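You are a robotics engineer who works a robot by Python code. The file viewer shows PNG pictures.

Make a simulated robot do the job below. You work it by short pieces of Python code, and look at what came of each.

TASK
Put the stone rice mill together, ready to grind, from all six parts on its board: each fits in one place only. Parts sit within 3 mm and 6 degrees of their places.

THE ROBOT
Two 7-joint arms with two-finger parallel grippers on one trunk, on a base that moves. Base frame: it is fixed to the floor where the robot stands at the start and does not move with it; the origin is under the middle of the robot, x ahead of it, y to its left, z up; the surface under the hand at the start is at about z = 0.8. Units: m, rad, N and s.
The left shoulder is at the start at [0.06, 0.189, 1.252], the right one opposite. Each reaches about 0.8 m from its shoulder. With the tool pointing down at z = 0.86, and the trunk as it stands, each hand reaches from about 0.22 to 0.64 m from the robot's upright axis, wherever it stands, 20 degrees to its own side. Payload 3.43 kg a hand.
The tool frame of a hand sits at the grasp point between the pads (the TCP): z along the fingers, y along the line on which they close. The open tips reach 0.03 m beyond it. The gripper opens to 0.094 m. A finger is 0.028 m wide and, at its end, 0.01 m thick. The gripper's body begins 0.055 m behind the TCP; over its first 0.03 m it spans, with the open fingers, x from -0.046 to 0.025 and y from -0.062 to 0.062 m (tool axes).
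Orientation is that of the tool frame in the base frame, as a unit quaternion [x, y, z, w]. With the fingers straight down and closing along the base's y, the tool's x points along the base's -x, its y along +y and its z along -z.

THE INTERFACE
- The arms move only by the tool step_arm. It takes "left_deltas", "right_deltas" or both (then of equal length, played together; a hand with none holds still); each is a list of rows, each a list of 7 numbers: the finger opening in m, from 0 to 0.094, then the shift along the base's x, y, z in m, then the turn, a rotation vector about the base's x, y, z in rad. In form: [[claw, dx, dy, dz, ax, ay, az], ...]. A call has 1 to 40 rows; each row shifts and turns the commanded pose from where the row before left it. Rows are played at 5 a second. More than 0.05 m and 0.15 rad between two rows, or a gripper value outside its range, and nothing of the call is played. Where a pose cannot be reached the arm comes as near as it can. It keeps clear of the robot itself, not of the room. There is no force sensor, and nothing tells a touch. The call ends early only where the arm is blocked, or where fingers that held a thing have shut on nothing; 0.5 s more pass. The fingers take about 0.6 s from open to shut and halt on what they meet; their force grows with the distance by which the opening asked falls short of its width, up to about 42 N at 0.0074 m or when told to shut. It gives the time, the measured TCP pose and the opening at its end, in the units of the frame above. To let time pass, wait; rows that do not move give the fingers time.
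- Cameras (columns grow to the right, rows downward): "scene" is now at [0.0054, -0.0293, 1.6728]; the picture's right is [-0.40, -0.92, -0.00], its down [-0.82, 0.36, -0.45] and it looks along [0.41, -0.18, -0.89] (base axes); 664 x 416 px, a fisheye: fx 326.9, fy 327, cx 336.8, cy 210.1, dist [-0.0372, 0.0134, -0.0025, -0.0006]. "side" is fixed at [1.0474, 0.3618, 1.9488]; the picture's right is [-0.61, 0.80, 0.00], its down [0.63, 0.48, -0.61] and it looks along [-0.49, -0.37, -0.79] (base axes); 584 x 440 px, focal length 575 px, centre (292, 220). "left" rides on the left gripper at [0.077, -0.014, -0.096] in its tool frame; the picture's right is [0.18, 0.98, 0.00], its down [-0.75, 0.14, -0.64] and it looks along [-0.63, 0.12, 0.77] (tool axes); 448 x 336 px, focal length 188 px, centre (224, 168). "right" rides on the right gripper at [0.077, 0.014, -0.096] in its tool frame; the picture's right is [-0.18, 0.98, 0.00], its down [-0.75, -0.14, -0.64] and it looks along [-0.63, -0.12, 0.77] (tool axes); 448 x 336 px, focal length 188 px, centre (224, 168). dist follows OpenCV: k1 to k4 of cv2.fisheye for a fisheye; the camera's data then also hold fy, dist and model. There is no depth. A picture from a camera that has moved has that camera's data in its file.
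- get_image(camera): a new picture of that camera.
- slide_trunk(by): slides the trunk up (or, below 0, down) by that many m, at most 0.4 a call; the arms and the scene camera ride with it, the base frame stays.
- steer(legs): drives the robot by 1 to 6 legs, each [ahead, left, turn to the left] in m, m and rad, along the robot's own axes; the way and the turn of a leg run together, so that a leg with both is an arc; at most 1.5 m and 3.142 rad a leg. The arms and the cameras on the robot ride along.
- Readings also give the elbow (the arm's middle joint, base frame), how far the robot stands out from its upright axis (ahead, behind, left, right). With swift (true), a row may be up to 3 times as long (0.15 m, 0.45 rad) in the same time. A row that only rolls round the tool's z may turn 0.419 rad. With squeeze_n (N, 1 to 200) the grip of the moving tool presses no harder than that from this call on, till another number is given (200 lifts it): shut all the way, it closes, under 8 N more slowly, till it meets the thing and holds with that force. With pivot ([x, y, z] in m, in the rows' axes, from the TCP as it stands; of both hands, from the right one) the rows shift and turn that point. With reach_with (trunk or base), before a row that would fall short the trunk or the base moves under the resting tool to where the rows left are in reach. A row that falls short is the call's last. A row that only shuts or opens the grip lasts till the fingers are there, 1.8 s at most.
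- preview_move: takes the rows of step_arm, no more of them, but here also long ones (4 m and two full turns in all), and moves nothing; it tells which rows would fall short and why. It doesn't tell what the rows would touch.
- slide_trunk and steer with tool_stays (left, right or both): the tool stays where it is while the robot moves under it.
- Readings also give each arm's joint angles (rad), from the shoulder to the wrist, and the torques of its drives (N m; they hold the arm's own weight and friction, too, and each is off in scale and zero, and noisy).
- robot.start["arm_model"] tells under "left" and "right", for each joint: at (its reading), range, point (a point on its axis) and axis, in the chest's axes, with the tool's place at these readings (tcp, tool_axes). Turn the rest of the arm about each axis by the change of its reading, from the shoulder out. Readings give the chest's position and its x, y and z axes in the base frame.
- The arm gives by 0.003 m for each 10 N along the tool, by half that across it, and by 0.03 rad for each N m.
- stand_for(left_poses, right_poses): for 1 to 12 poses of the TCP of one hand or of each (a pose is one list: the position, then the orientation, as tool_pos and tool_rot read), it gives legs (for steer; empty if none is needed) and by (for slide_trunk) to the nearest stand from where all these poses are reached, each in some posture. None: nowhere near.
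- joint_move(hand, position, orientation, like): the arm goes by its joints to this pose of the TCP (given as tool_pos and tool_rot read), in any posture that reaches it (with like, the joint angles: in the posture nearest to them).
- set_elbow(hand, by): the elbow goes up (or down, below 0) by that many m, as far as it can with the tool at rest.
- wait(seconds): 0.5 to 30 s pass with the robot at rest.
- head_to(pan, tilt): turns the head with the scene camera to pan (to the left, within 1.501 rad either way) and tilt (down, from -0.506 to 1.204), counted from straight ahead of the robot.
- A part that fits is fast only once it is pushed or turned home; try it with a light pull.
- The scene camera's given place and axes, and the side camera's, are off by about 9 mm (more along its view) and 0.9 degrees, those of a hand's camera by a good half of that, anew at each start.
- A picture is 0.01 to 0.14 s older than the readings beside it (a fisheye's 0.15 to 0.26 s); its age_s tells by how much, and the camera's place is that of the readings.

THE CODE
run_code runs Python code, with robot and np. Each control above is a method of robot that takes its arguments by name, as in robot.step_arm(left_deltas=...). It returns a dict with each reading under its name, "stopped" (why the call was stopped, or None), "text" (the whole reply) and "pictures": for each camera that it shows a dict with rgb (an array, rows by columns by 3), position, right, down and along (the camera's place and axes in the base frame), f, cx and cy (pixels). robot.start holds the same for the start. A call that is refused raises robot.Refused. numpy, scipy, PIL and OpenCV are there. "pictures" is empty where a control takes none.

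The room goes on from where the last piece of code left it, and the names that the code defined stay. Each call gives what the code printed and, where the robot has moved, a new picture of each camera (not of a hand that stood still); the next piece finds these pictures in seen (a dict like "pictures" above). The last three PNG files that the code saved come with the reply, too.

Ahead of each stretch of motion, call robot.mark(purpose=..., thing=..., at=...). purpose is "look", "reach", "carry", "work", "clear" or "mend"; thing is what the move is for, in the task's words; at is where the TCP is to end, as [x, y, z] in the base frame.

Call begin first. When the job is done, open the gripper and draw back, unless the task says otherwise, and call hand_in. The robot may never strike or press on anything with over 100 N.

Request:
begin()

```text
The code runs in /workdir/runs/start0.
time_s: 0.0
left_tool_pos: [0.4815, 0.1969, 1.093]
left_tool_rot: [0.0, 1.0, 0.001, -0.001]
left_finger_gap: 0.094
left_joint angles: [0.019, 0.534, 0.232, 1.653, 0.0, 0.723, -0.019]
left_joint torques: [1.3, -12.46, -9.78, -3.31, -0.05, 0.09, -0.04]
left_elbow: [0.2743, 0.1927, 1.4796]
right_tool_pos: [0.2396, -0.4997, 1.0633]
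right_tool_rot: [-0.001, 1.0, 0.0, -0.001]
right_finger_gap: 0.0941
right_joint angles: [1.051, 0.344, 0.461, 1.813, 0.0, 0.522, -1.051]
right_joint torques: [0.23, -11.42, -9.45, -2.62, 0.04, 0.05, -0.05]
right_elbow: [0.1559, -0.3557, 1.4831]
trunk travel left (down, up): [-0.824, 0.166]
robot x, y, heading: [0.002, 0.0021, -0.007]
stands out: [0.528, 0.23, 0.258, 0.562]
chest position: [0.0026, -0.0015, 1.2502]
chest axes: [[1.0, 0.0, -0.0013], [0.0, 1.0, 0.0009], [0.0013, -0.0009, 1.0]]
head pan, tilt: [-0.414, 1.1]
at 0 s; pictures: scene, right, left, side
```

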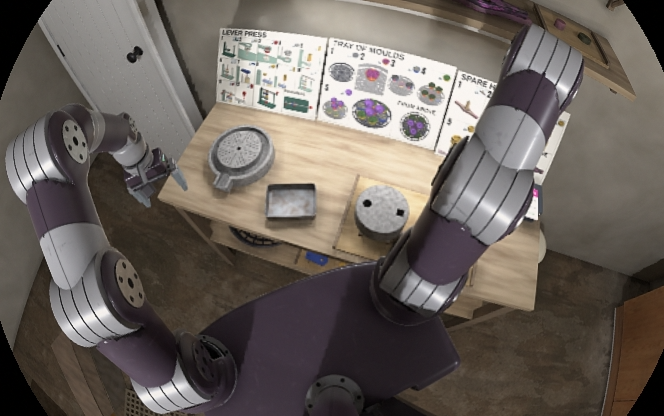

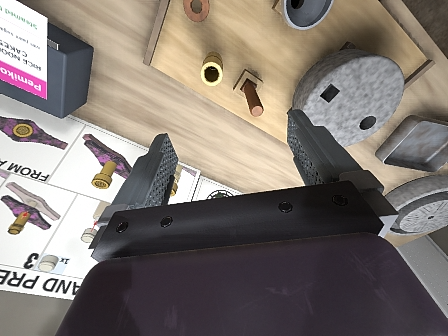

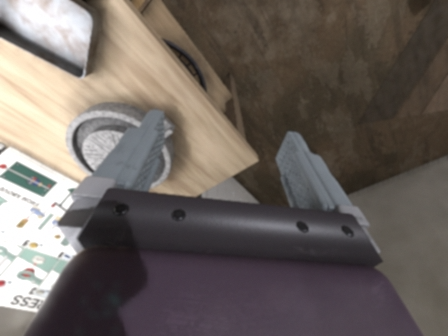

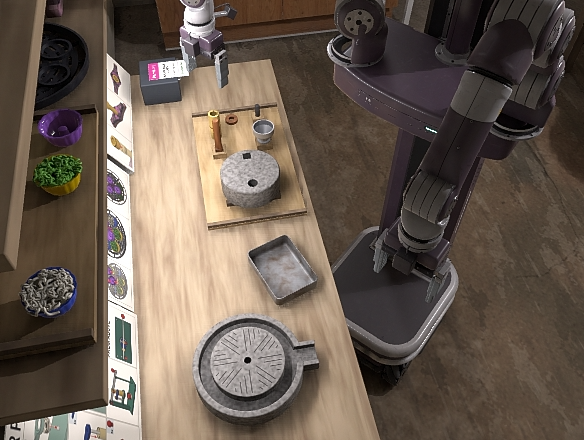

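```python
import cv2, numpy as np
from PIL import Image
print(robot.start.keys())
P=robot.start['pictures']
for k,v in P.items():
    print(k,{a:(b if a!='rgb' else b.shape) for a,b in v.items()})
def crop(p,box,s,name):
    im=Image.fromarray(p['rgb'] if isinstance(p,dict) else p).crop(box)
    im=im.resize((int(im.width*s),int(im.height*s)),Image.BICUBIC); im.save(name)
crop(P['side'],(180,90,320,240),7,'a.png')
crop(P['right'],(130,0,448,190),4,'b.png')
crop(P['side'],(180,290,340,440),6,'c.png')
print(robot.start['arm_model'])
```

```text
dict_keys(['stopped', 'text', 'time_s', 'left_tool_pos', 'left_tool_rot', 'left_finger_gap', 'left_joint angles', 'left_joint torques', 'left_elbow', 'right_tool_pos', 'right_tool_rot', 'right_finger_gap', 'right_joint angles', 'right_joint torques', 'right_elbow', 'trunk travel left (down, up)', 'robot x, y, heading', 'stands out', 'chest position', 'chest axes', 'head pan, tilt', 'pictures', 'arm_model'])
scene {'position': array([ 0.0054, -0.0293,  1.6728]), 'right': array([-4.027e-01, -9.153e-01, -3.000e-04]), 'down': array([-0.816 ,  0.3591, -0.453 ]), 'along': array([ 0.4147, -0.1822, -0.8915]), 'f': 326.9, 'cx': 336.8, 'cy': 210.1, 'fy': 327.0, 'dist': array([-0.0372,  0.0134, -0.0025, -0.0006]), 'model': 'fisheye', 'age_s': 0.227, 'rgb': (416, 664, 3)}
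right {'position': array([ 0.1631, -0.4853,  1.1578]), 'right': array([1.843e-01, 9.828e-01, 5.000e-04]), 'down': array([ 0.7544, -0.1418,  0.6409]), 'along': array([ 0.63  , -0.1177, -0.7676]), 'f': 187.5, 'cx': 224.0, 'cy': 168.0, 'age_s': 0.112, 'rgb': (336, 448, 3)}
left {'position': array([0.4055, 0.1813, 1.1883]), 'right': array([-0.1845,  0.9828,  0.0015]), 'down': array([0.7536, 0.1404, 0.6422]), 'along': array([ 0.6309,  0.1196, -0.7666]), 'f': 187.5, 'cx': 224.0, 'cy': 168.0, 'age_s': 0.115, 'rgb': (336, 448, 3)}
side {'position': array([1.0474, 0.3618, 1.9488]), 'right': array([-0.6053,  0.796 ,  0.    ]), 'down': array([ 0.6289,  0.4783, -0.613 ]), 'along': array([-0.4879, -0.371 , -0.7901]), 'f': 574.9, 'cx': 292.0, 'cy': 220.0, 'age_s': 0.121, 'rgb': (440, 584, 3)}
{'left': {'at': [0.01868, 0.53337, 0.23265, 1.65248, -0.00017, 0.72257, -0.01868], 'range': [[-2.25147, 2.25147], [-0.31416, 2.70526], [-0.45379, 1.65806], [0.03491, 2.56563], [-2.86234, 2.86234], [-2.00713, 0.95993], [-3.00197, 3.00197]], 'point': [[0.0585, 0.1899, -0.0997], [0.0584, 0.19, 0.0003], [0.1389, 0.1916, 0.1371], [0.2738, 0.1942, 0.2277], [0.3571, 0.1957, 0.1858], [0.479, 0.1978, 0.0481], [0.4791, 0.1978, -0.0219]], 'axis': [[-0.0013, 0.0009, 1.0], [-0.0186, 0.9998, -0.0009], [-0.0186, 0.9998, -0.0009], [-0.0186, 0.9998, -0.0009], [-0.6625, -0.0117, 0.749], [-0.0186, 0.9998, -0.0009], [-0.0017, 0.0008, 1.0]], 'slides': [False, False, False, False, False, False, False], 'tcp': [0.4793, 0.1977, -0.1569], 'tool_axes': [[-1.0, 0.0, -0.0017], [0.0, 1.0, -0.0008], [0.0017, -0.0008, -1.0]]}, 'right': {'at': [1.05086, 0.34435, 0.46147, 1.81357, 0.00035, 0.52203, -1.05139], 'range': [[-2.25147, 2.25147], [-0.31416, 2.70526], [-0.45379, 1.65806], [0.03491, 2.56563], [-2.86234, 2.86234], [-2.00713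, 0.95993], [-3.00197, 3.00197]], 'point': [[0.0585, -0.1878, -0.0994], [0.0584, -0.1877, 0.0006], [0.0848, -0.2341, 0.1502], [0.1535, -0.3542, 0.2353], [0.19, -0.4178, 0.1777], [0.2358, -0.4976, 0.0184], [0.2359, -0.4977, -0.0516]], 'axis': [[0.0013, -0.0009, -1.0], [0.8678, 0.4968, 0.0007], [0.8678, 0.4968, 0.0007], [0.8678, 0.4968, 0.0007], [0.2489, -0.4336, -0.866], [0.868, 0.4966, 0.0009], [0.0015, -0.0008, -1.0]], 'slides': [False, False, False, False, False, False, False], 'tcp': [0.2361, -0.4978, -0.1866], 'tool_axes': [[-1.0, -0.0001, -0.0015], [-0.0001, 1.0, -0.0008], [0.0015, -0.0008, -1.0]]}}
at 0 s; pictures: a.png, b.png, c.png
```

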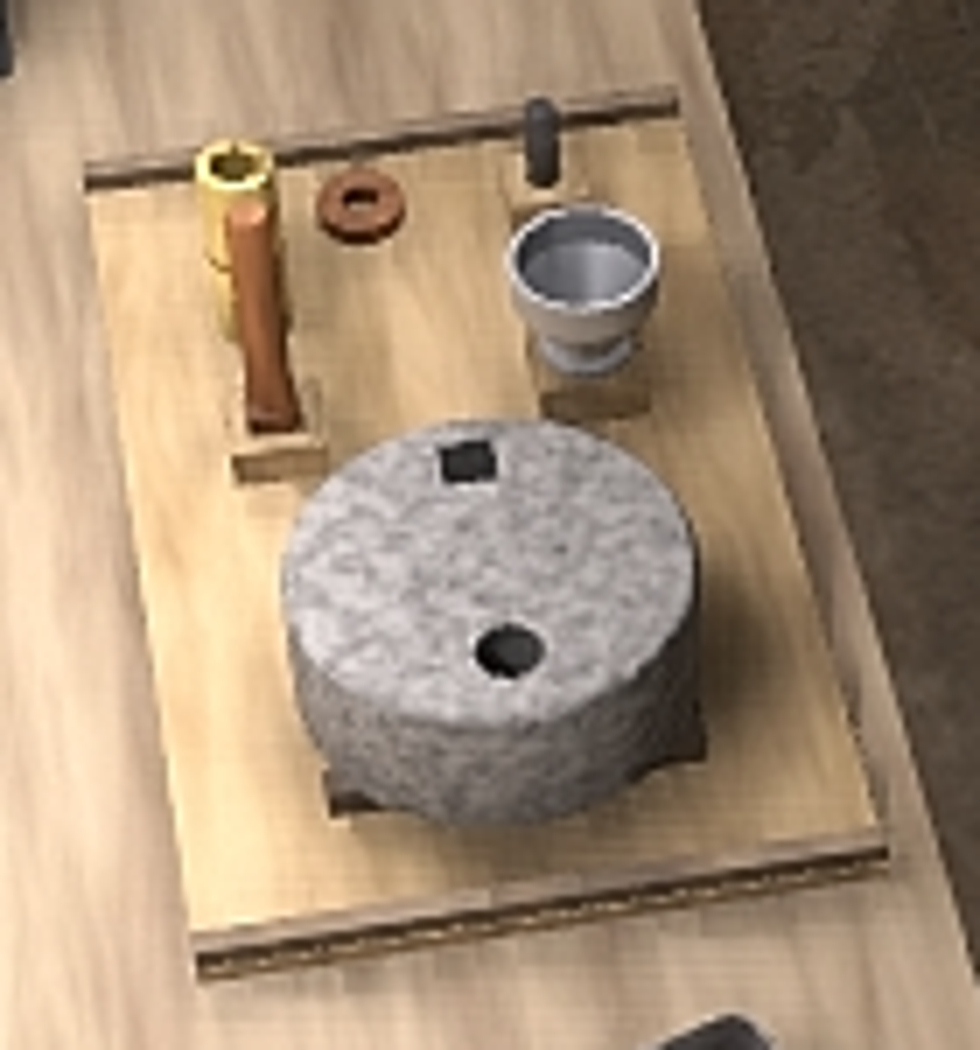

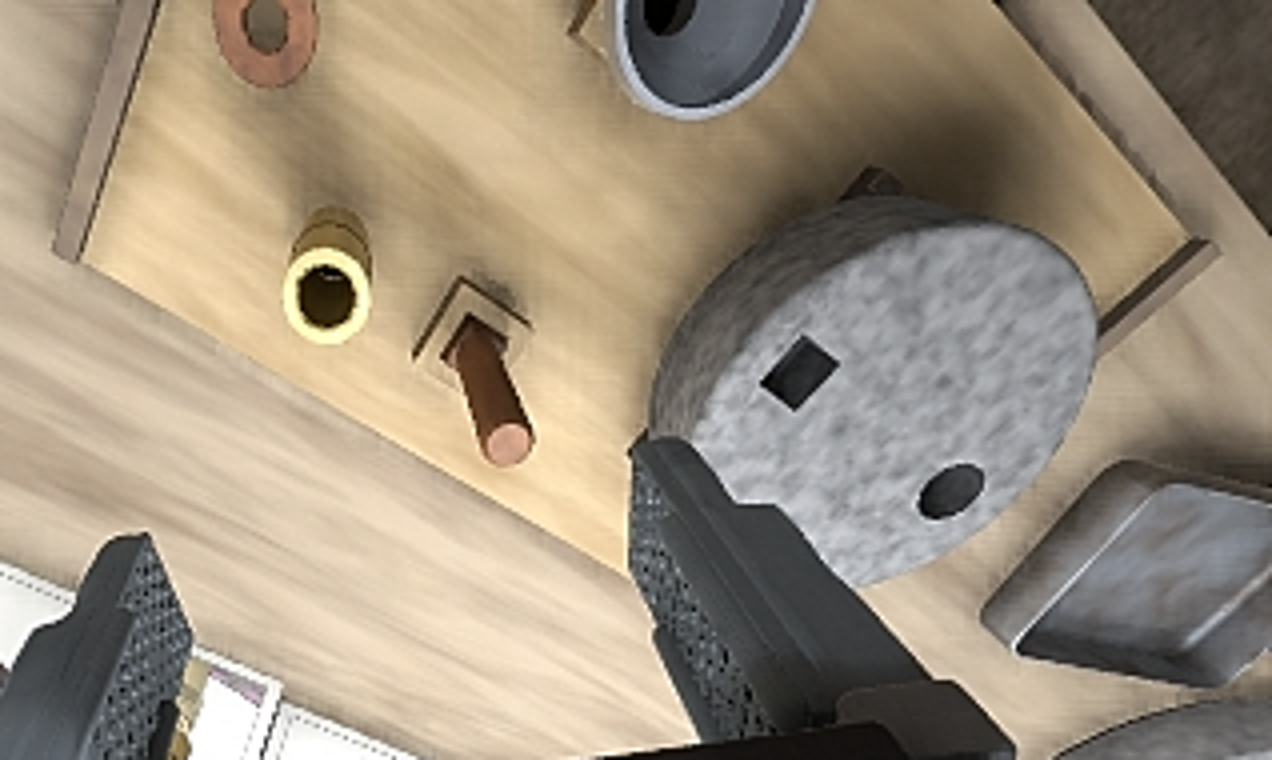

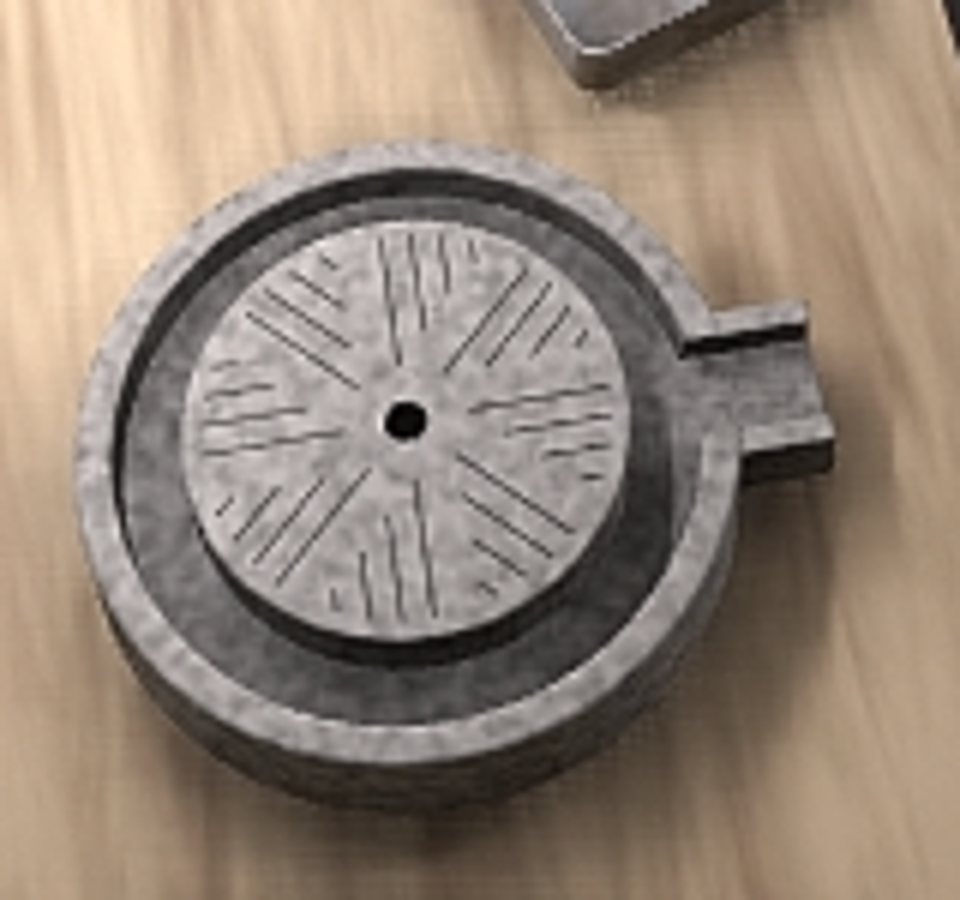

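```python
from scipy.spatial.transform import Rotation as Rot
from scipy.optimize import least_squares
np.set_printoptions(precision=4,suppress=True,linewidth=150)
def camR(p):
    M=np.stack([p['right'],p['down'],p['along']],1); U,S,Vt=np.linalg.svd(M); return U@Vt
def ray(p,uv):
    uv=np.atleast_2d(np.array(uv,float))
    if p.get('model')=='fisheye':
        K=np.array([[p['f'],0,p['cx']],[0,p['fy'],p['cy']],[0,0,1]])
        n=cv2.fisheye.undistortPoints(uv.reshape(-1,1,2),K,np.array(p['dist'],float)).reshape(-1,2)
    else: n=(uv-[p['cx'],p['cy']])/p['f']
    d=np.c_[n,np.ones(len(n))]@camR(p).T
    return d/np.linalg.norm(d,axis=1,keepdims=True)
def proj(p,X):
    X=np.atleast_2d(np.array(X,float)); c=(X-p['position'])@camR(p)
    if p.get('model')=='fisheye':
        r=np.hypot(c[:,0],c[:,1]); th=np.arctan2(r,c[:,2]); k=p['dist']
        td=th*(1+k[0]*th**2+k[1]*th**4+k[2]*th**6+k[3]*th**8)
        return np.c_[p['f']*td*c[:,0]/r+p['cx'],p['fy']*td*c[:,1]/r+p['cy']]
    return c[:,:2]/c[:,2:]*p['f']+[p['cx'],p['cy']]
def onz(p,uv,z):
    d=ray(p,uv); t=(z-p['position'][2])/d[:,2]; return np.squeeze(p['position']+d*t[:,None])
def tri(obs):
    A=np.zeros((3,3));b=np.zeros(3);L=[]
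    for p,uv in obs:
        d=ray(p,uv)[0];M=np.eye(3)-np.outer(d,d);A+=M;b+=M@p['position'];L.append((M,p['position']))
    X=np.linalg.solve(A,b); return X,np.array([np.linalg.norm(M@(X-o)) for M,o in L])
S,R_,L_,C=P['side'],P['right'],P['left'],P['scene']
sa=lambda x,y:(180+x/7,90+y/7); rb=lambda x,y:(130+x/4,y/4); sc=lambda x,y:(180+x/6,290+y/6)
print('sleeve top',tri([(S,sa(234,164)),(R_,rb(327,296))]))
print('peg top',tri([(S,sa(250,213)),(R_,rb(508,444))]))
print('washer',tri([(S,sa(361,200)),(R_,rb(266,24))]))
print('sq',tri([(S,sa(468,461)),(R_,rb(800,373)),(C,(400,212.5))]))
print('round',tri([(S,sa(509,651)),(R_,rb(951,491)),(C,(368,203.5))]))
print('bed',tri([(S,sc(405,421)),(C,(240,148.5))]))
crop(C,(190,110,430,270),5,'a.png')
crop(C,(200,10,580,170),3.5,'b.png')
crop(L_,(0,60,224,230),5,'c.png')
```

```text
sleeve top (array([ 0.2274, -0.5194,  0.8904]), array([0.0086, 0.0086]))
peg top (array([ 0.2721, -0.4673,  0.9267]), array([0.0074, 0.0074]))
washer (array([ 0.1554, -0.5265,  0.818 ]), array([0.0072, 0.0072]))
sq (array([ 0.2908, -0.3514,  0.8803]), array([0.0069, 0.0094, 0.0078]))
round (array([ 0.3522, -0.2818,  0.8785]), array([0.0064, 0.0092, 0.0072]))
bed (array([ 0.7143, -0.0006,  0.8632]), array([0.0028, 0.0028]))
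at 0 s; pictures: a.png, b.png, c.png
```

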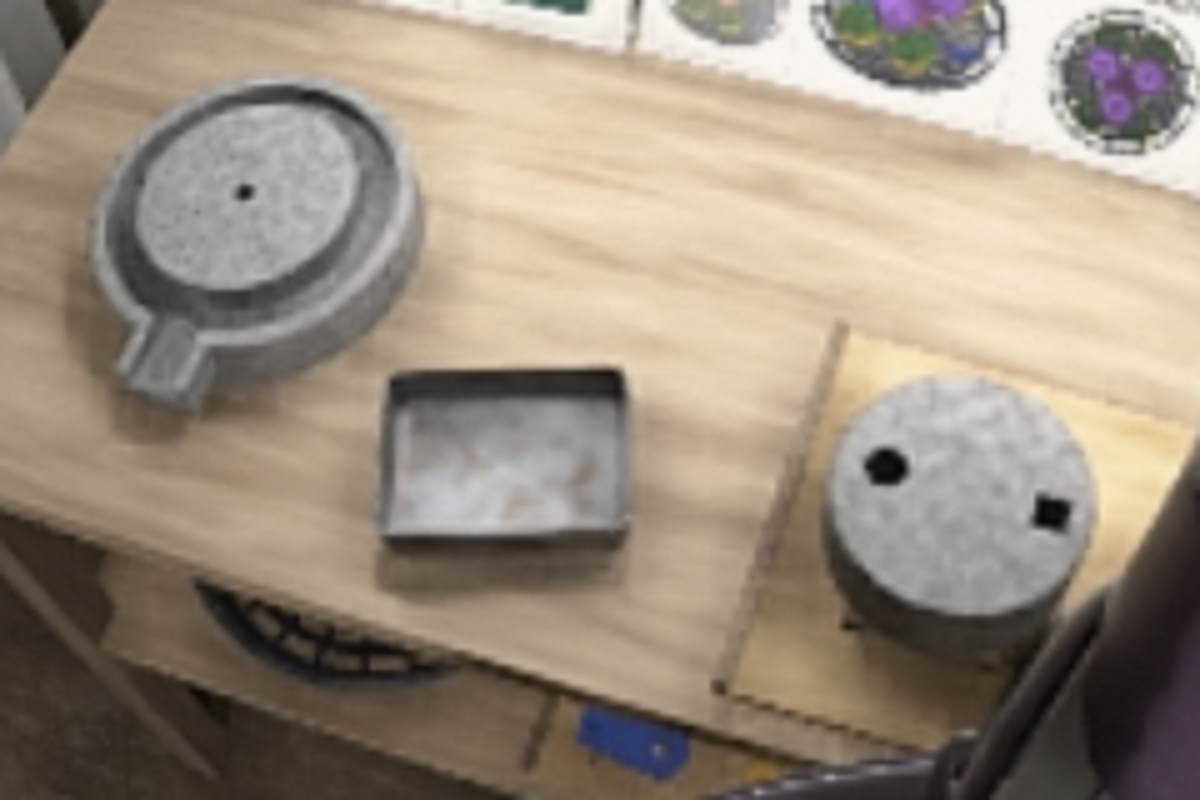

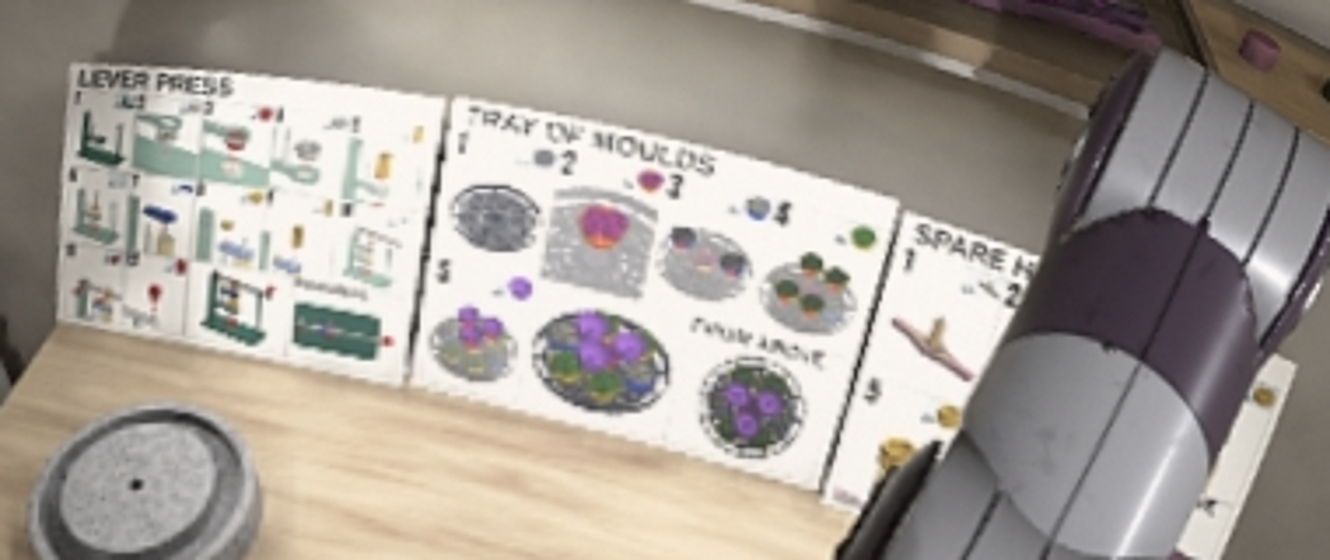

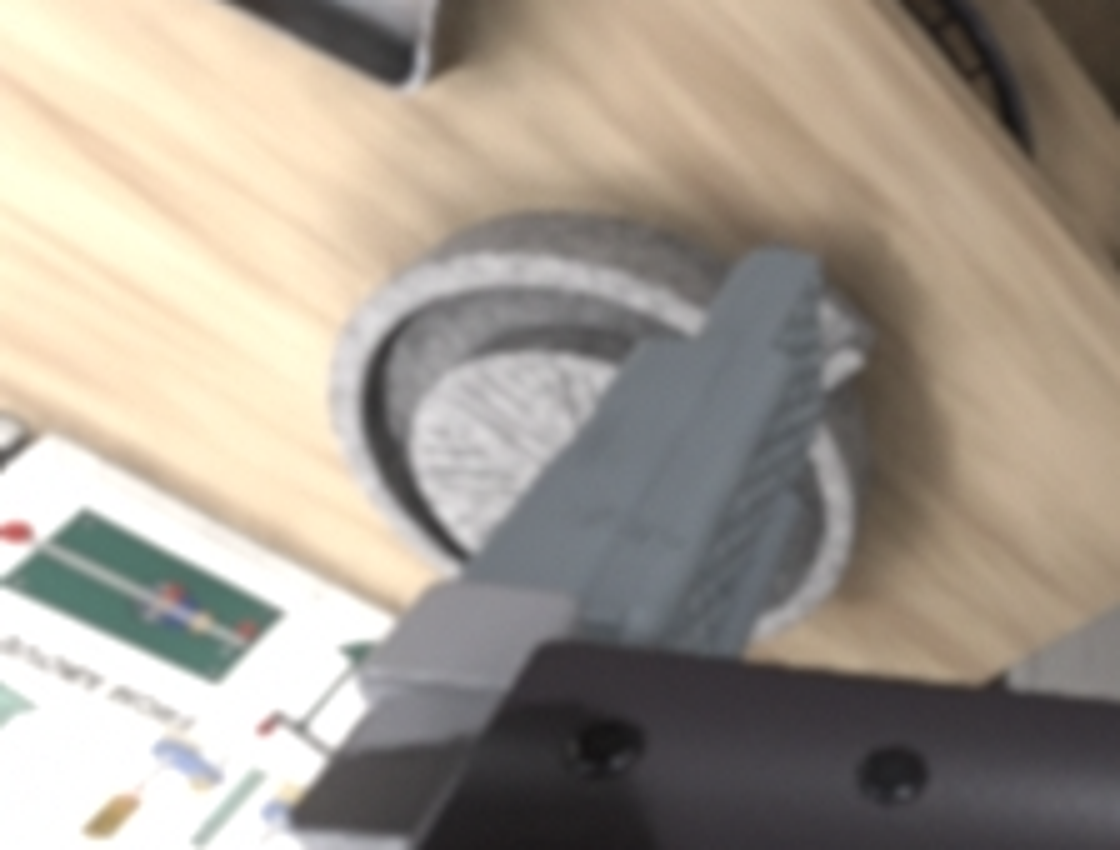

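```python
def ortho(p,z,x0,x1,y0,y1,res=0.001,grid=0.1):
    xs=np.arange(x1,x0,-res); ys=np.arange(y1,y0,-res)
    X,Y=np.meshgrid(xs,ys,indexing='ij'); W=np.c_[X.ravel(),Y.ravel(),np.full(X.size,z)]
    uv=(proj(p,W)-0.5).astype(np.float32)
    uv[((W-p['position'])@p['along'])<0]=-10
    im=cv2.remap(p['rgb'],uv[:,0].reshape(X.shape),uv[:,1].reshape(X.shape),cv2.INTER_CUBIC)
    if grid:
        for x in np.arange(np.ceil(x0/grid)*grid,x1,grid):
            r=int(round((x1-x)/res)); cv2.line(im,(0,r),(im.shape[1],r),(0,255,255),1); cv2.putText(im,'%.2f'%x,(2,r-2),0,0.45,(255,0,0),1)
        for y in np.arange(np.ceil(y0/grid)*grid,y1,grid):
            c=int(round((y1-y)/res)); cv2.line(im,(c,0),(c,im.shape[0]),(0,255,255),1); cv2.putText(im,'%.2f'%y,(c+2,12),0,0.45,(255,0,0),1)
    return im
Image.fromarray(ortho(S,0.8,-0.2,1.1,-0.9,0.4,0.0013)).save('a.png')
Image.fromarray(ortho(S,0.25,-0.5,0.8,-0.7,0.6,0.0013)).save('b.png')
crop(S,(0,0,584,440),2.2,'c.png')
for nm,pts,z in [('runner',[sa(282,590),sa(695,560),sa(480,420),sa(500,724)],0.88),('bed',[sc(183,430),sc(629,420),sc(410,222),sc(405,641)],0.863)]:
    Q=onz(S,pts,z);print(nm,Q,np.linalg.norm(Q[0]-Q[1]),np.linalg.norm(Q[2]-Q[3]))
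```

```text
runner [[ 0.3807 -0.3711  0.88  ]
 [ 0.2797 -0.2623  0.88  ]
 [ 0.2724 -0.3693  0.88  ]
 [ 0.382  -0.2686  0.88  ]] 0.1484727625953307 0.1487787806664187
bed [[ 0.7623 -0.0605  0.863 ]
 [ 0.6692  0.0561  0.863 ]
 [ 0.6573 -0.0495  0.863 ]
 [ 0.7727  0.045   0.863 ]] 0.1491841742963176 0.14914466618739525
at 0 s; pictures: a.png, b.png, c.png
```

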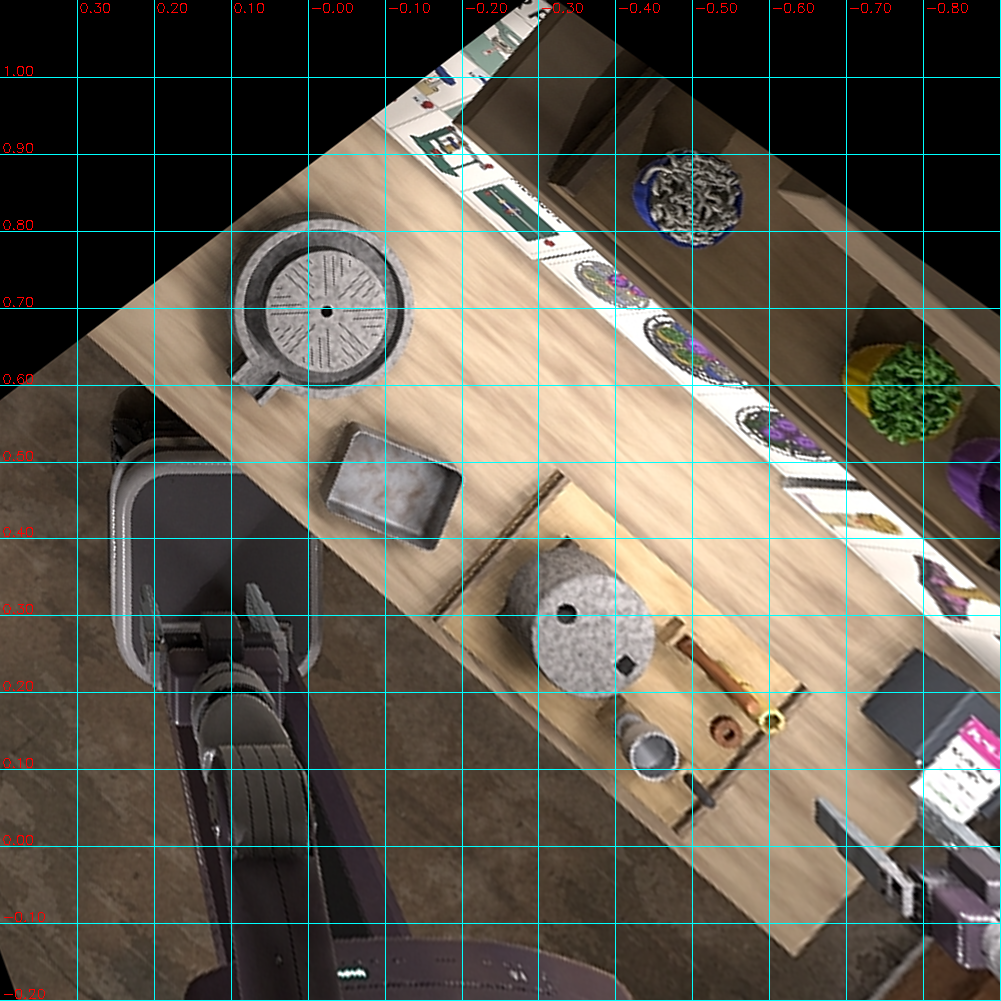

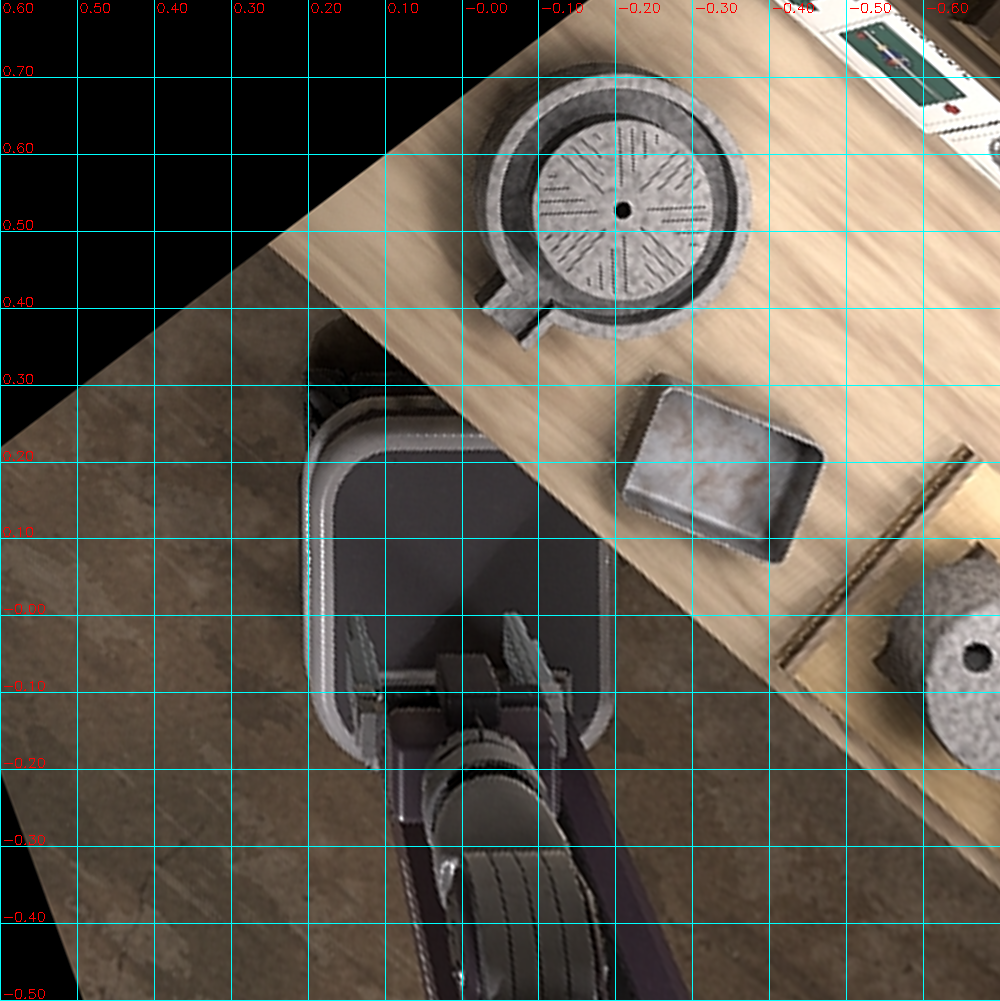

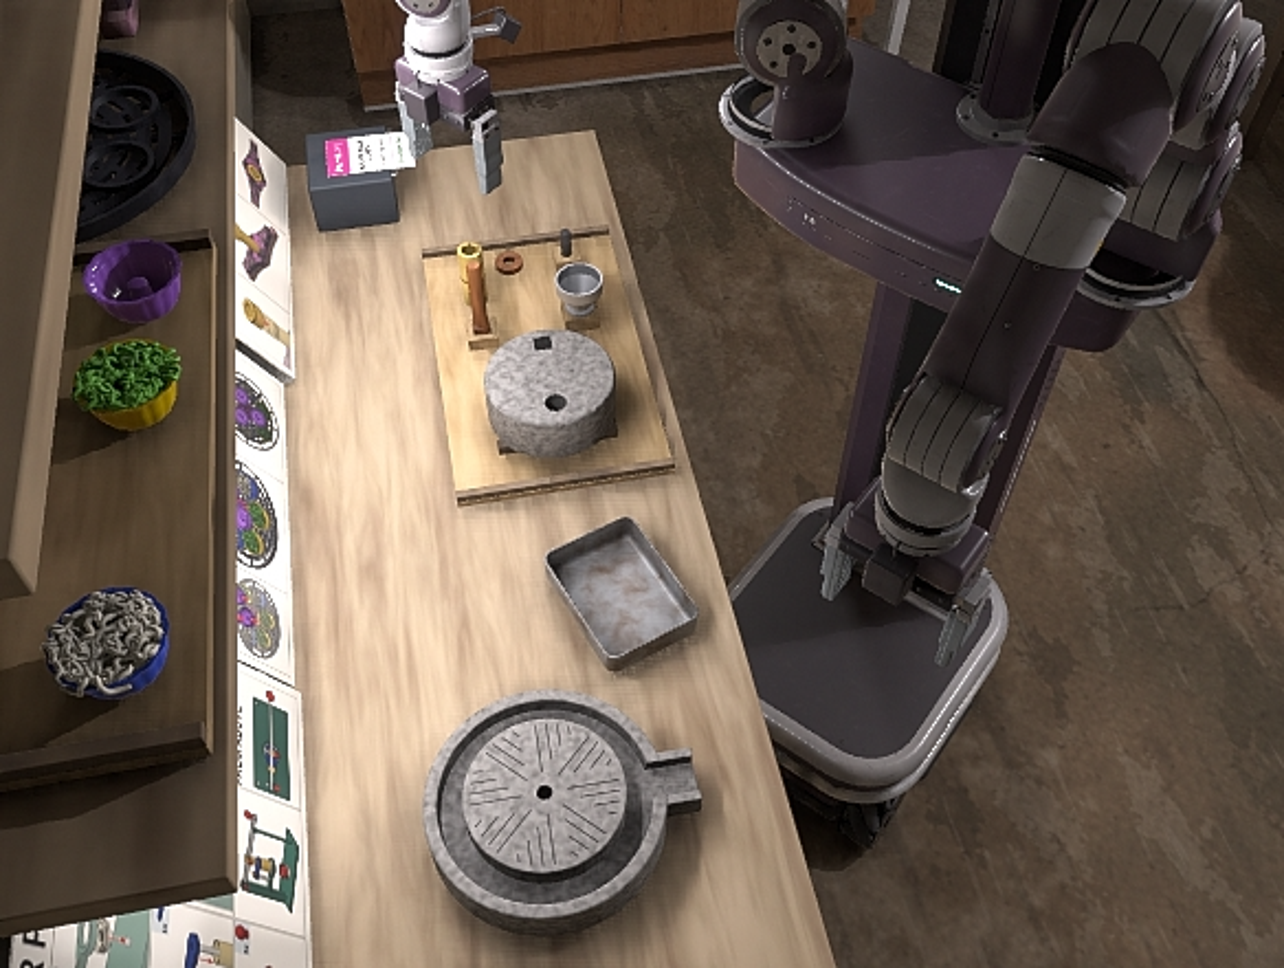

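```python
def avgpic(cam,n=8):
    ps=[]
    for i in range(n):
        r=robot.get_image(camera=cam); ps.append(r['pictures'][cam])
    p=dict(ps[-1]); p['rgbf']=np.mean([q['rgb'].astype(np.float32) for q in ps],0); p['rgb']=np.clip(p['rgbf']+.5,0,255).astype(np.uint8)
    p['sd']=np.std([q['rgb'].astype(np.float32) for q in ps],0).mean()
    return p,r
R0,r=avgpic('right'); print(r.keys(), r['text'], R0['sd'])
S0,r=avgpic('side'); C0,r=avgpic('scene'); L0,r=avgpic('left'); print(r['text'],S0['sd'],C0['sd'],L0['sd'])
def gam(p,g=0.6): return (255*(p['rgbf']/255)**g).astype(np.uint8)
crop(gam(R0),(80,90,400,270),4.5,'a.png')
crop(S0,(360,215,470,315),9,'b.png')
crop(S0,(165,0,255,95),10,'c.png')
```

```text
dict_keys(['stopped', 'text', 'taken', 'pictures']) taken 5.154943
taken 0.70571166 0.68290657 3.9934738
at 0 s; pictures: a.png, b.png, c.png
```

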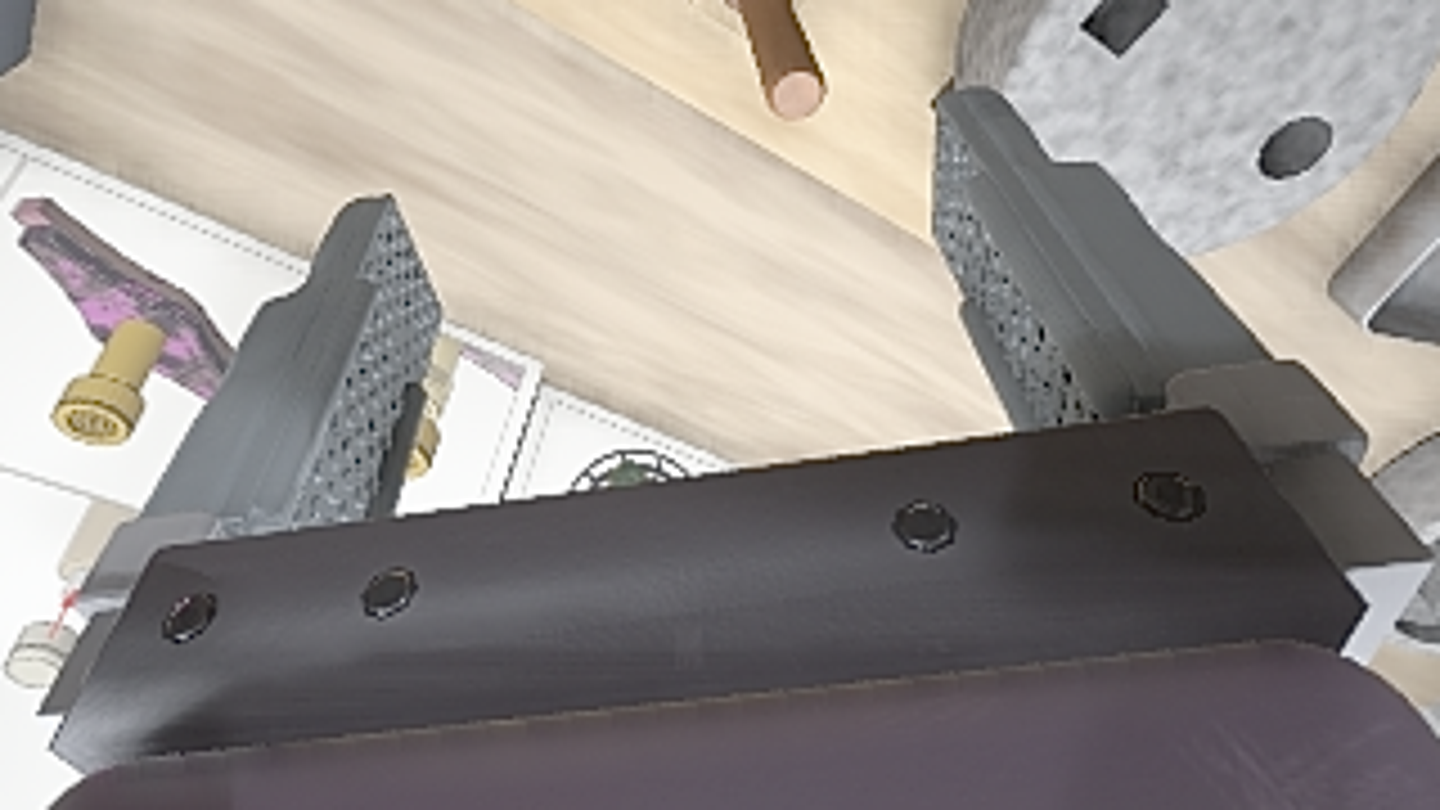

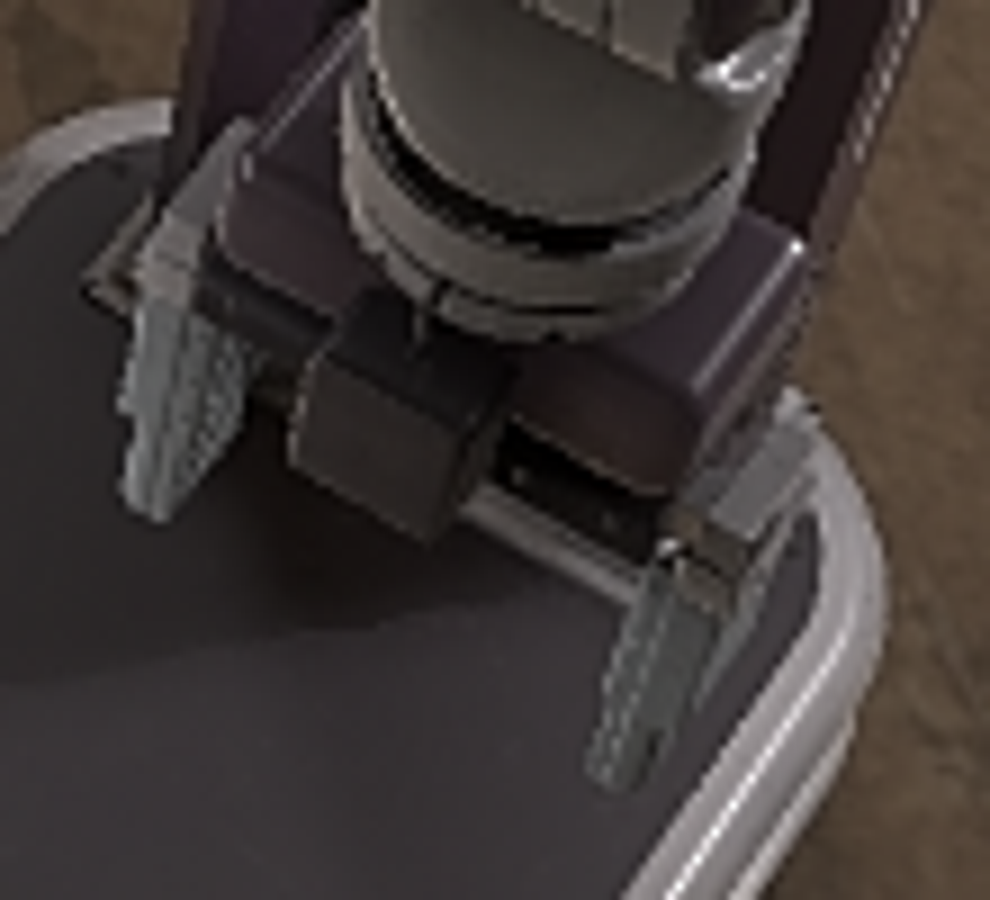

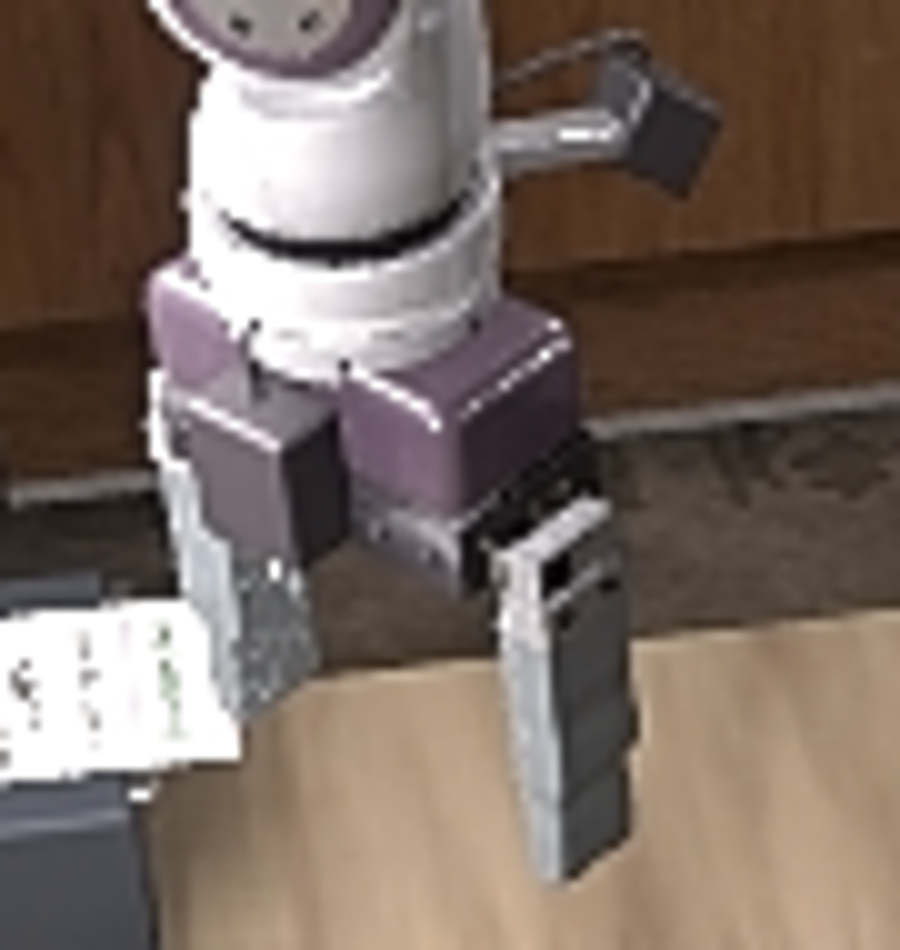

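```python
AM=robot.start['arm_model']
def fk(h,q,full=False):
    m=AM[h]; R=np.eye(3); t=np.zeros(3); pts=[];axs=[]
    for i in range(7):
        a=np.array(m['axis'][i]);a=a/np.linalg.norm(a);p=np.array(m['point'][i])
        pts.append(R@p+t);axs.append(R@a)
        Ri=Rot.from_rotvec(a*(q[i]-m['at'][i])).as_matrix()
        t=R@(p-Ri@p)+t; R=R@Ri
    T=R@np.array(m['tcp'])+t; A=R@np.array(m['tool_axes']).T
    return (T,A,np.array(pts),np.array(axs)) if full else (T,A)
def jac(h,q):
    T,A,p,a=fk(h,q,True); return np.r_[np.cross(a,T-p).T,a.T]
def Rz(a): return Rot.from_rotvec([0,0,a]).as_matrix()
DOWN=np.diag([-1.,1,-1])
def ik(h,pos,R,stand,q0=None):
    x,y,th,z=stand; pc=Rz(th).T@(np.array(pos)-[x,y,z]); Rc=Rz(th).T@R
    rg=np.array(AM[h]['range']); q=np.array(AM[h]['at'] if q0 is None else q0,float)
    lo,hi=rg[:,0]+.05,rg[:,1]-.05
    f=lambda q:np.r_[fk(h,q)[0]-pc,0.2*Rot.from_matrix(fk(h,q)[1]@Rc.T).as_rotvec()]
    W=np.diag([1,1,1,.2,.2,.2])
    s=least_squares(f,np.clip(q,lo+1e-6,hi-1e-6),jac=lambda q:W@jac(h,q),bounds=(lo,hi),max_nfev=60)
    return s.x,np.linalg.norm(s.fun)
e=onz(S,[(593/2.2,131/2.2),(832/2.2,965/2.2)],0.8); print(e)
e2=onz(C,[(160,197),(536,308)],0.8);print(e2)
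for ee in (e,e2[::-1]):
    V=(ee[1]-ee[0]);V/=np.linalg.norm(V);U=np.array([V[1],-V[0],0]);print(U,V,np.degrees(np.arctan2(U[1],U[0])),ee@U)
# shelf edge: planes from both cameras
for z in (1.1,1.2,1.3,1.4):
    print(z,onz(S,[(108,100),(108,400)],z)@U, onz(C,[(400,7),(500,42),(630,97)],z)@U)
# lower shelf / legs
for z in (0,0.1,0.2,0.3,0.4,0.5): print(z,onz(C,[(211,241),(290,268),(234,265)],z)@U,onz(C,[(234,265)],z)@V)
print('wheel',onz(S,[(392,386),(408,368)],0.07))
```

```text
[[-0.14   -0.6322  0.8   ]
 [ 0.6662  0.2834  0.8   ]]
[[ 0.7034  0.33    0.8   ]
 [-0.143  -0.6314  0.8   ]]
[ 0.7505 -0.6609  0.    ] [0.6609 0.7505 0.    ] -41.36498617017964 [0.3127 0.3127]
[ 0.7506 -0.6608  0.    ] [ 0.6608  0.7506 -0.    ] -41.36120661067948 [0.3099 0.3099]
1.1 [0.7523 0.7558] [1.1879 1.1312 1.1979]
1.2 [0.7282 0.7312] [0.9846 0.9378 0.9929]
1.3 [0.704  0.7066] [0.7813 0.7444 0.7878]
1.4 [0.6798 0.682 ] [0.578  0.551  0.5828]
0 [0.4209 0.4257 0.3369] 0.6781393256571591
0.1 [0.3972 0.4017 0.3181] 0.6364988215022096
0.2 [0.3734 0.3776 0.2994] 0.5948583173472602
0.3 [0.3496 0.3536 0.2806] 0.5532178131923108
0.4 [0.3259 0.3295 0.2619] 0.5115773090373614
0.5 [0.3021 0.3055 0.2432] 0.469936804882412
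wheel [[0.2477 0.1783 0.07  ]
 [0.1591 0.1888 0.07  ]]
at 0 s; pictures: none, as the robot has not moved
```

```python
U=np.array([0.7505,-0.6609,0]);V=np.array([0.6609,0.7505,0]);Z=np.array([0,0,1.])
W=lambda u,v,z:u*U+v*V+z*Z
uvz=lambda X:np.array(X)@np.array([U,V,Z]).T
def hug(c,phi,al,r=0.0584):
    # c: stone centre at contact height; contact at the tip corner on the camera side
    g=Rz(phi)@V; out={}
    for h,d in (('right',g),('left',-g)):
        z=d*np.cos(al)-Z*np.sin(al); x=d*np.sin(al)+Z*np.cos(al); y=np.cross(z,x)
        out[h]=(np.array(c)-d*r-0.03*z-0.012*x,np.stack([x,y,z],1))
    return out
def margin(h,q):
    rg=np.array(AM[h]['range']);return np.minimum(q-rg[:,0],rg[:,1]-q)
def wd(h,q):
    T,A,p,a=fk(h,q,True);return np.linalg.norm(p[5]-p[1])
def test(v0,th,z,al,ph0,ph1,verbose=False):
    b=W(0,v0,0);st=(b[0],b[1],np.radians(th),z);res=[]
    for nm,p in [('pin',W(.385,-.29,.86)),('washer',W(.463,-.294,.84)),('sleeve',W(.512,-.241,.89)),('bed',W(.537,.47,.89)),('feed',W(.53,.515,.98)),('slv',W(.55,.42,1.13))]:
        q,e=ik('right',p,DOWN,st);res.append((nm,'right',q,e))
    for nm,c,ph in [('r0',W(.452,-.023,.85),ph0),('r1',W(.537,.47,.895),ph1)]:
        for h,(p,R) in hug(c,np.radians(ph),np.radians(al)).items():
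            q,e=ik(h,p,R,st,[0,.6,.4,1.5,0,.5,0]);res.append((nm,h,q,e))
    if verbose:
        for nm,h,q,e in res:print(nm,h,q.round(2),round(e,4),round(wd(h,q),3))
    return [round(wd(h,q)+e*3,3) for nm,h,q,e in res]
for v0,th,z in [(0.26,-20,1.15),(0.24,-25,1.15),(0.28,-25,1.15),(0.25,-15,1.15)]:
    print(v0,th,z,np.array(test(v0,th,z,50,-10,20)))
test(0.26,-20,1.15,50,-10,20,True)
```

```text
0.26 -20 1.15 [0.483 0.536 0.525 0.558 0.722 0.649 0.497 0.593 0.538 0.559]
0.24 -25 1.15 [0.469 0.523 0.516 0.611 0.676 0.69  0.472 0.561 0.568 0.553]
0.28 -25 1.15 [0.499 0.552 0.542 0.565 0.628 0.657 0.523 0.58  0.557 0.519]
0.25 -15 1.15 [0.489 0.529 0.516 0.653 0.607 0.633 0.486 0.614 0.518 0.592]
pin right [ 1.36  0.92  0.35  1.25 -0.    0.63 -1.71] 0.0 0.483
washer right [ 1.24  1.1   0.38  0.83 -0.    0.83 -1.59] 0.0 0.536
sleeve right [ 1.1   0.92  0.52  0.81 -0.    0.9  -1.45] 0.0 0.525
bed right [-0.35  1.32 -0.22  1.12  0.    0.91 -0.  ] 0.0026 0.55
feed right [-0.51  1.16 -0.21  1.15  2.81 -0.97 -2.8 ] 0.0585 0.546
slv right [-0.26  0.71 -0.22  1.51  0.    0.91 -0.09] 0.0508 0.496
r0 right [ 1.23  1.21 -0.22  1.77  0.66  0.91  0.35] 0.0154 0.451
r0 left [-0.86  1.58 -0.21  0.8   0.87  0.91  1.36] 0.005 0.578
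r1 right [ 0.05  1.24 -0.22  1.43  0.92  0.91  0.89] 0.0095 0.509
r1 left [ 0.04  1.25 -0.21  1.41  0.9   0.91  0.88] 0.0154 0.513
at 0 s; pictures: none, as the robot has not moved
```

```python
import itertools,time
# reach with tool down as function of depth below the shoulder
for dz in (0.15,0.2,0.25,0.3,0.35,0.4,0.45,0.5,0.55):
    ok=[r for r in np.arange(0.15,0.65,0.01) if ik('right',[0.0585+r,-0.1878,1.25-dz],DOWN,(0,0,0,1.25),[0,.6,.4,1.5,0,.5,0])[1]<5e-4]
    print(dz,round(min(ok),2),round(max(ok),2))
def hugerr(st,c,ph,al):
    return max(ik(h,p,R,st,[0,.6,.4,1.5,0,.5,0])[1] for h,(p,R) in hug(c,np.radians(ph),np.radians(al)).items())
t=time.time()
for v0,th in [(0.27,-25),(0.22,-41)]:
  for z in (1.25,1.35):
    b=W(0,v0,0);st=(b[0],b[1],np.radians(th),z)
    for al in (50,60):
        print(v0,th,z,al,'r0',[round(1000*hugerr(st,W(.452,-.023,.86),ph,al)) for ph in (-30,-20,-10,0)],'r1',[round(1000*hugerr(st,W(.537,.47,.93),ph,al)) for ph in (0,10,20,30)])
print(time.time()-t)
```

```text
0.15 0.16 0.49
0.2 0.15 0.52
0.25 0.15 0.54
0.3 0.15 0.55
0.35 0.15 0.55
0.4 0.15 0.55
0.45 0.15 0.53
0.5 0.15 0.51
0.55 0.15 0.46
0.27 -25 1.25 50 r0 [59, 33, 10, 25] r1 [47, 74, 9, 32]
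0.27 -25 1.25 60 r0 [52, 30, 8, 0] r1 [28, 9, 0, 17]
0.27 -25 1.35 50 r0 [87, 63, 39, 17] r1 [47, 25, 10, 34]
0.27 -25 1.35 60 r0 [79, 58, 38, 19] r1 [27, 8, 0, 18]
0.22 -41 1.25 50 r0 [23, 0, 0, 16] r1 [44, 25, 117, 57]
0.22 -41 1.25 60 r0 [11, 0, 0, 0] r1 [22, 5, 26, 48]
0.22 -41 1.35 50 r0 [38, 14, 3, 19] r1 [42, 23, 41, 67]
0.22 -41 1.35 60 r0 [28, 6, 0, 0] r1 [19, 13, 35, 57]
2.3502039909362793
at 0 s; pictures: none, as the robot has not moved
```

```python
crop(gam(L0,0.5),(110,0,290,180),5,'a.png')
crop(gam(C0,0.5),(160,190,400,310),5,'b.png')
crop(gam(S0,0.5),(320,215,470,400),5,'c.png')
```

```text
at 0 s; pictures: a.png, b.png, c.png
```

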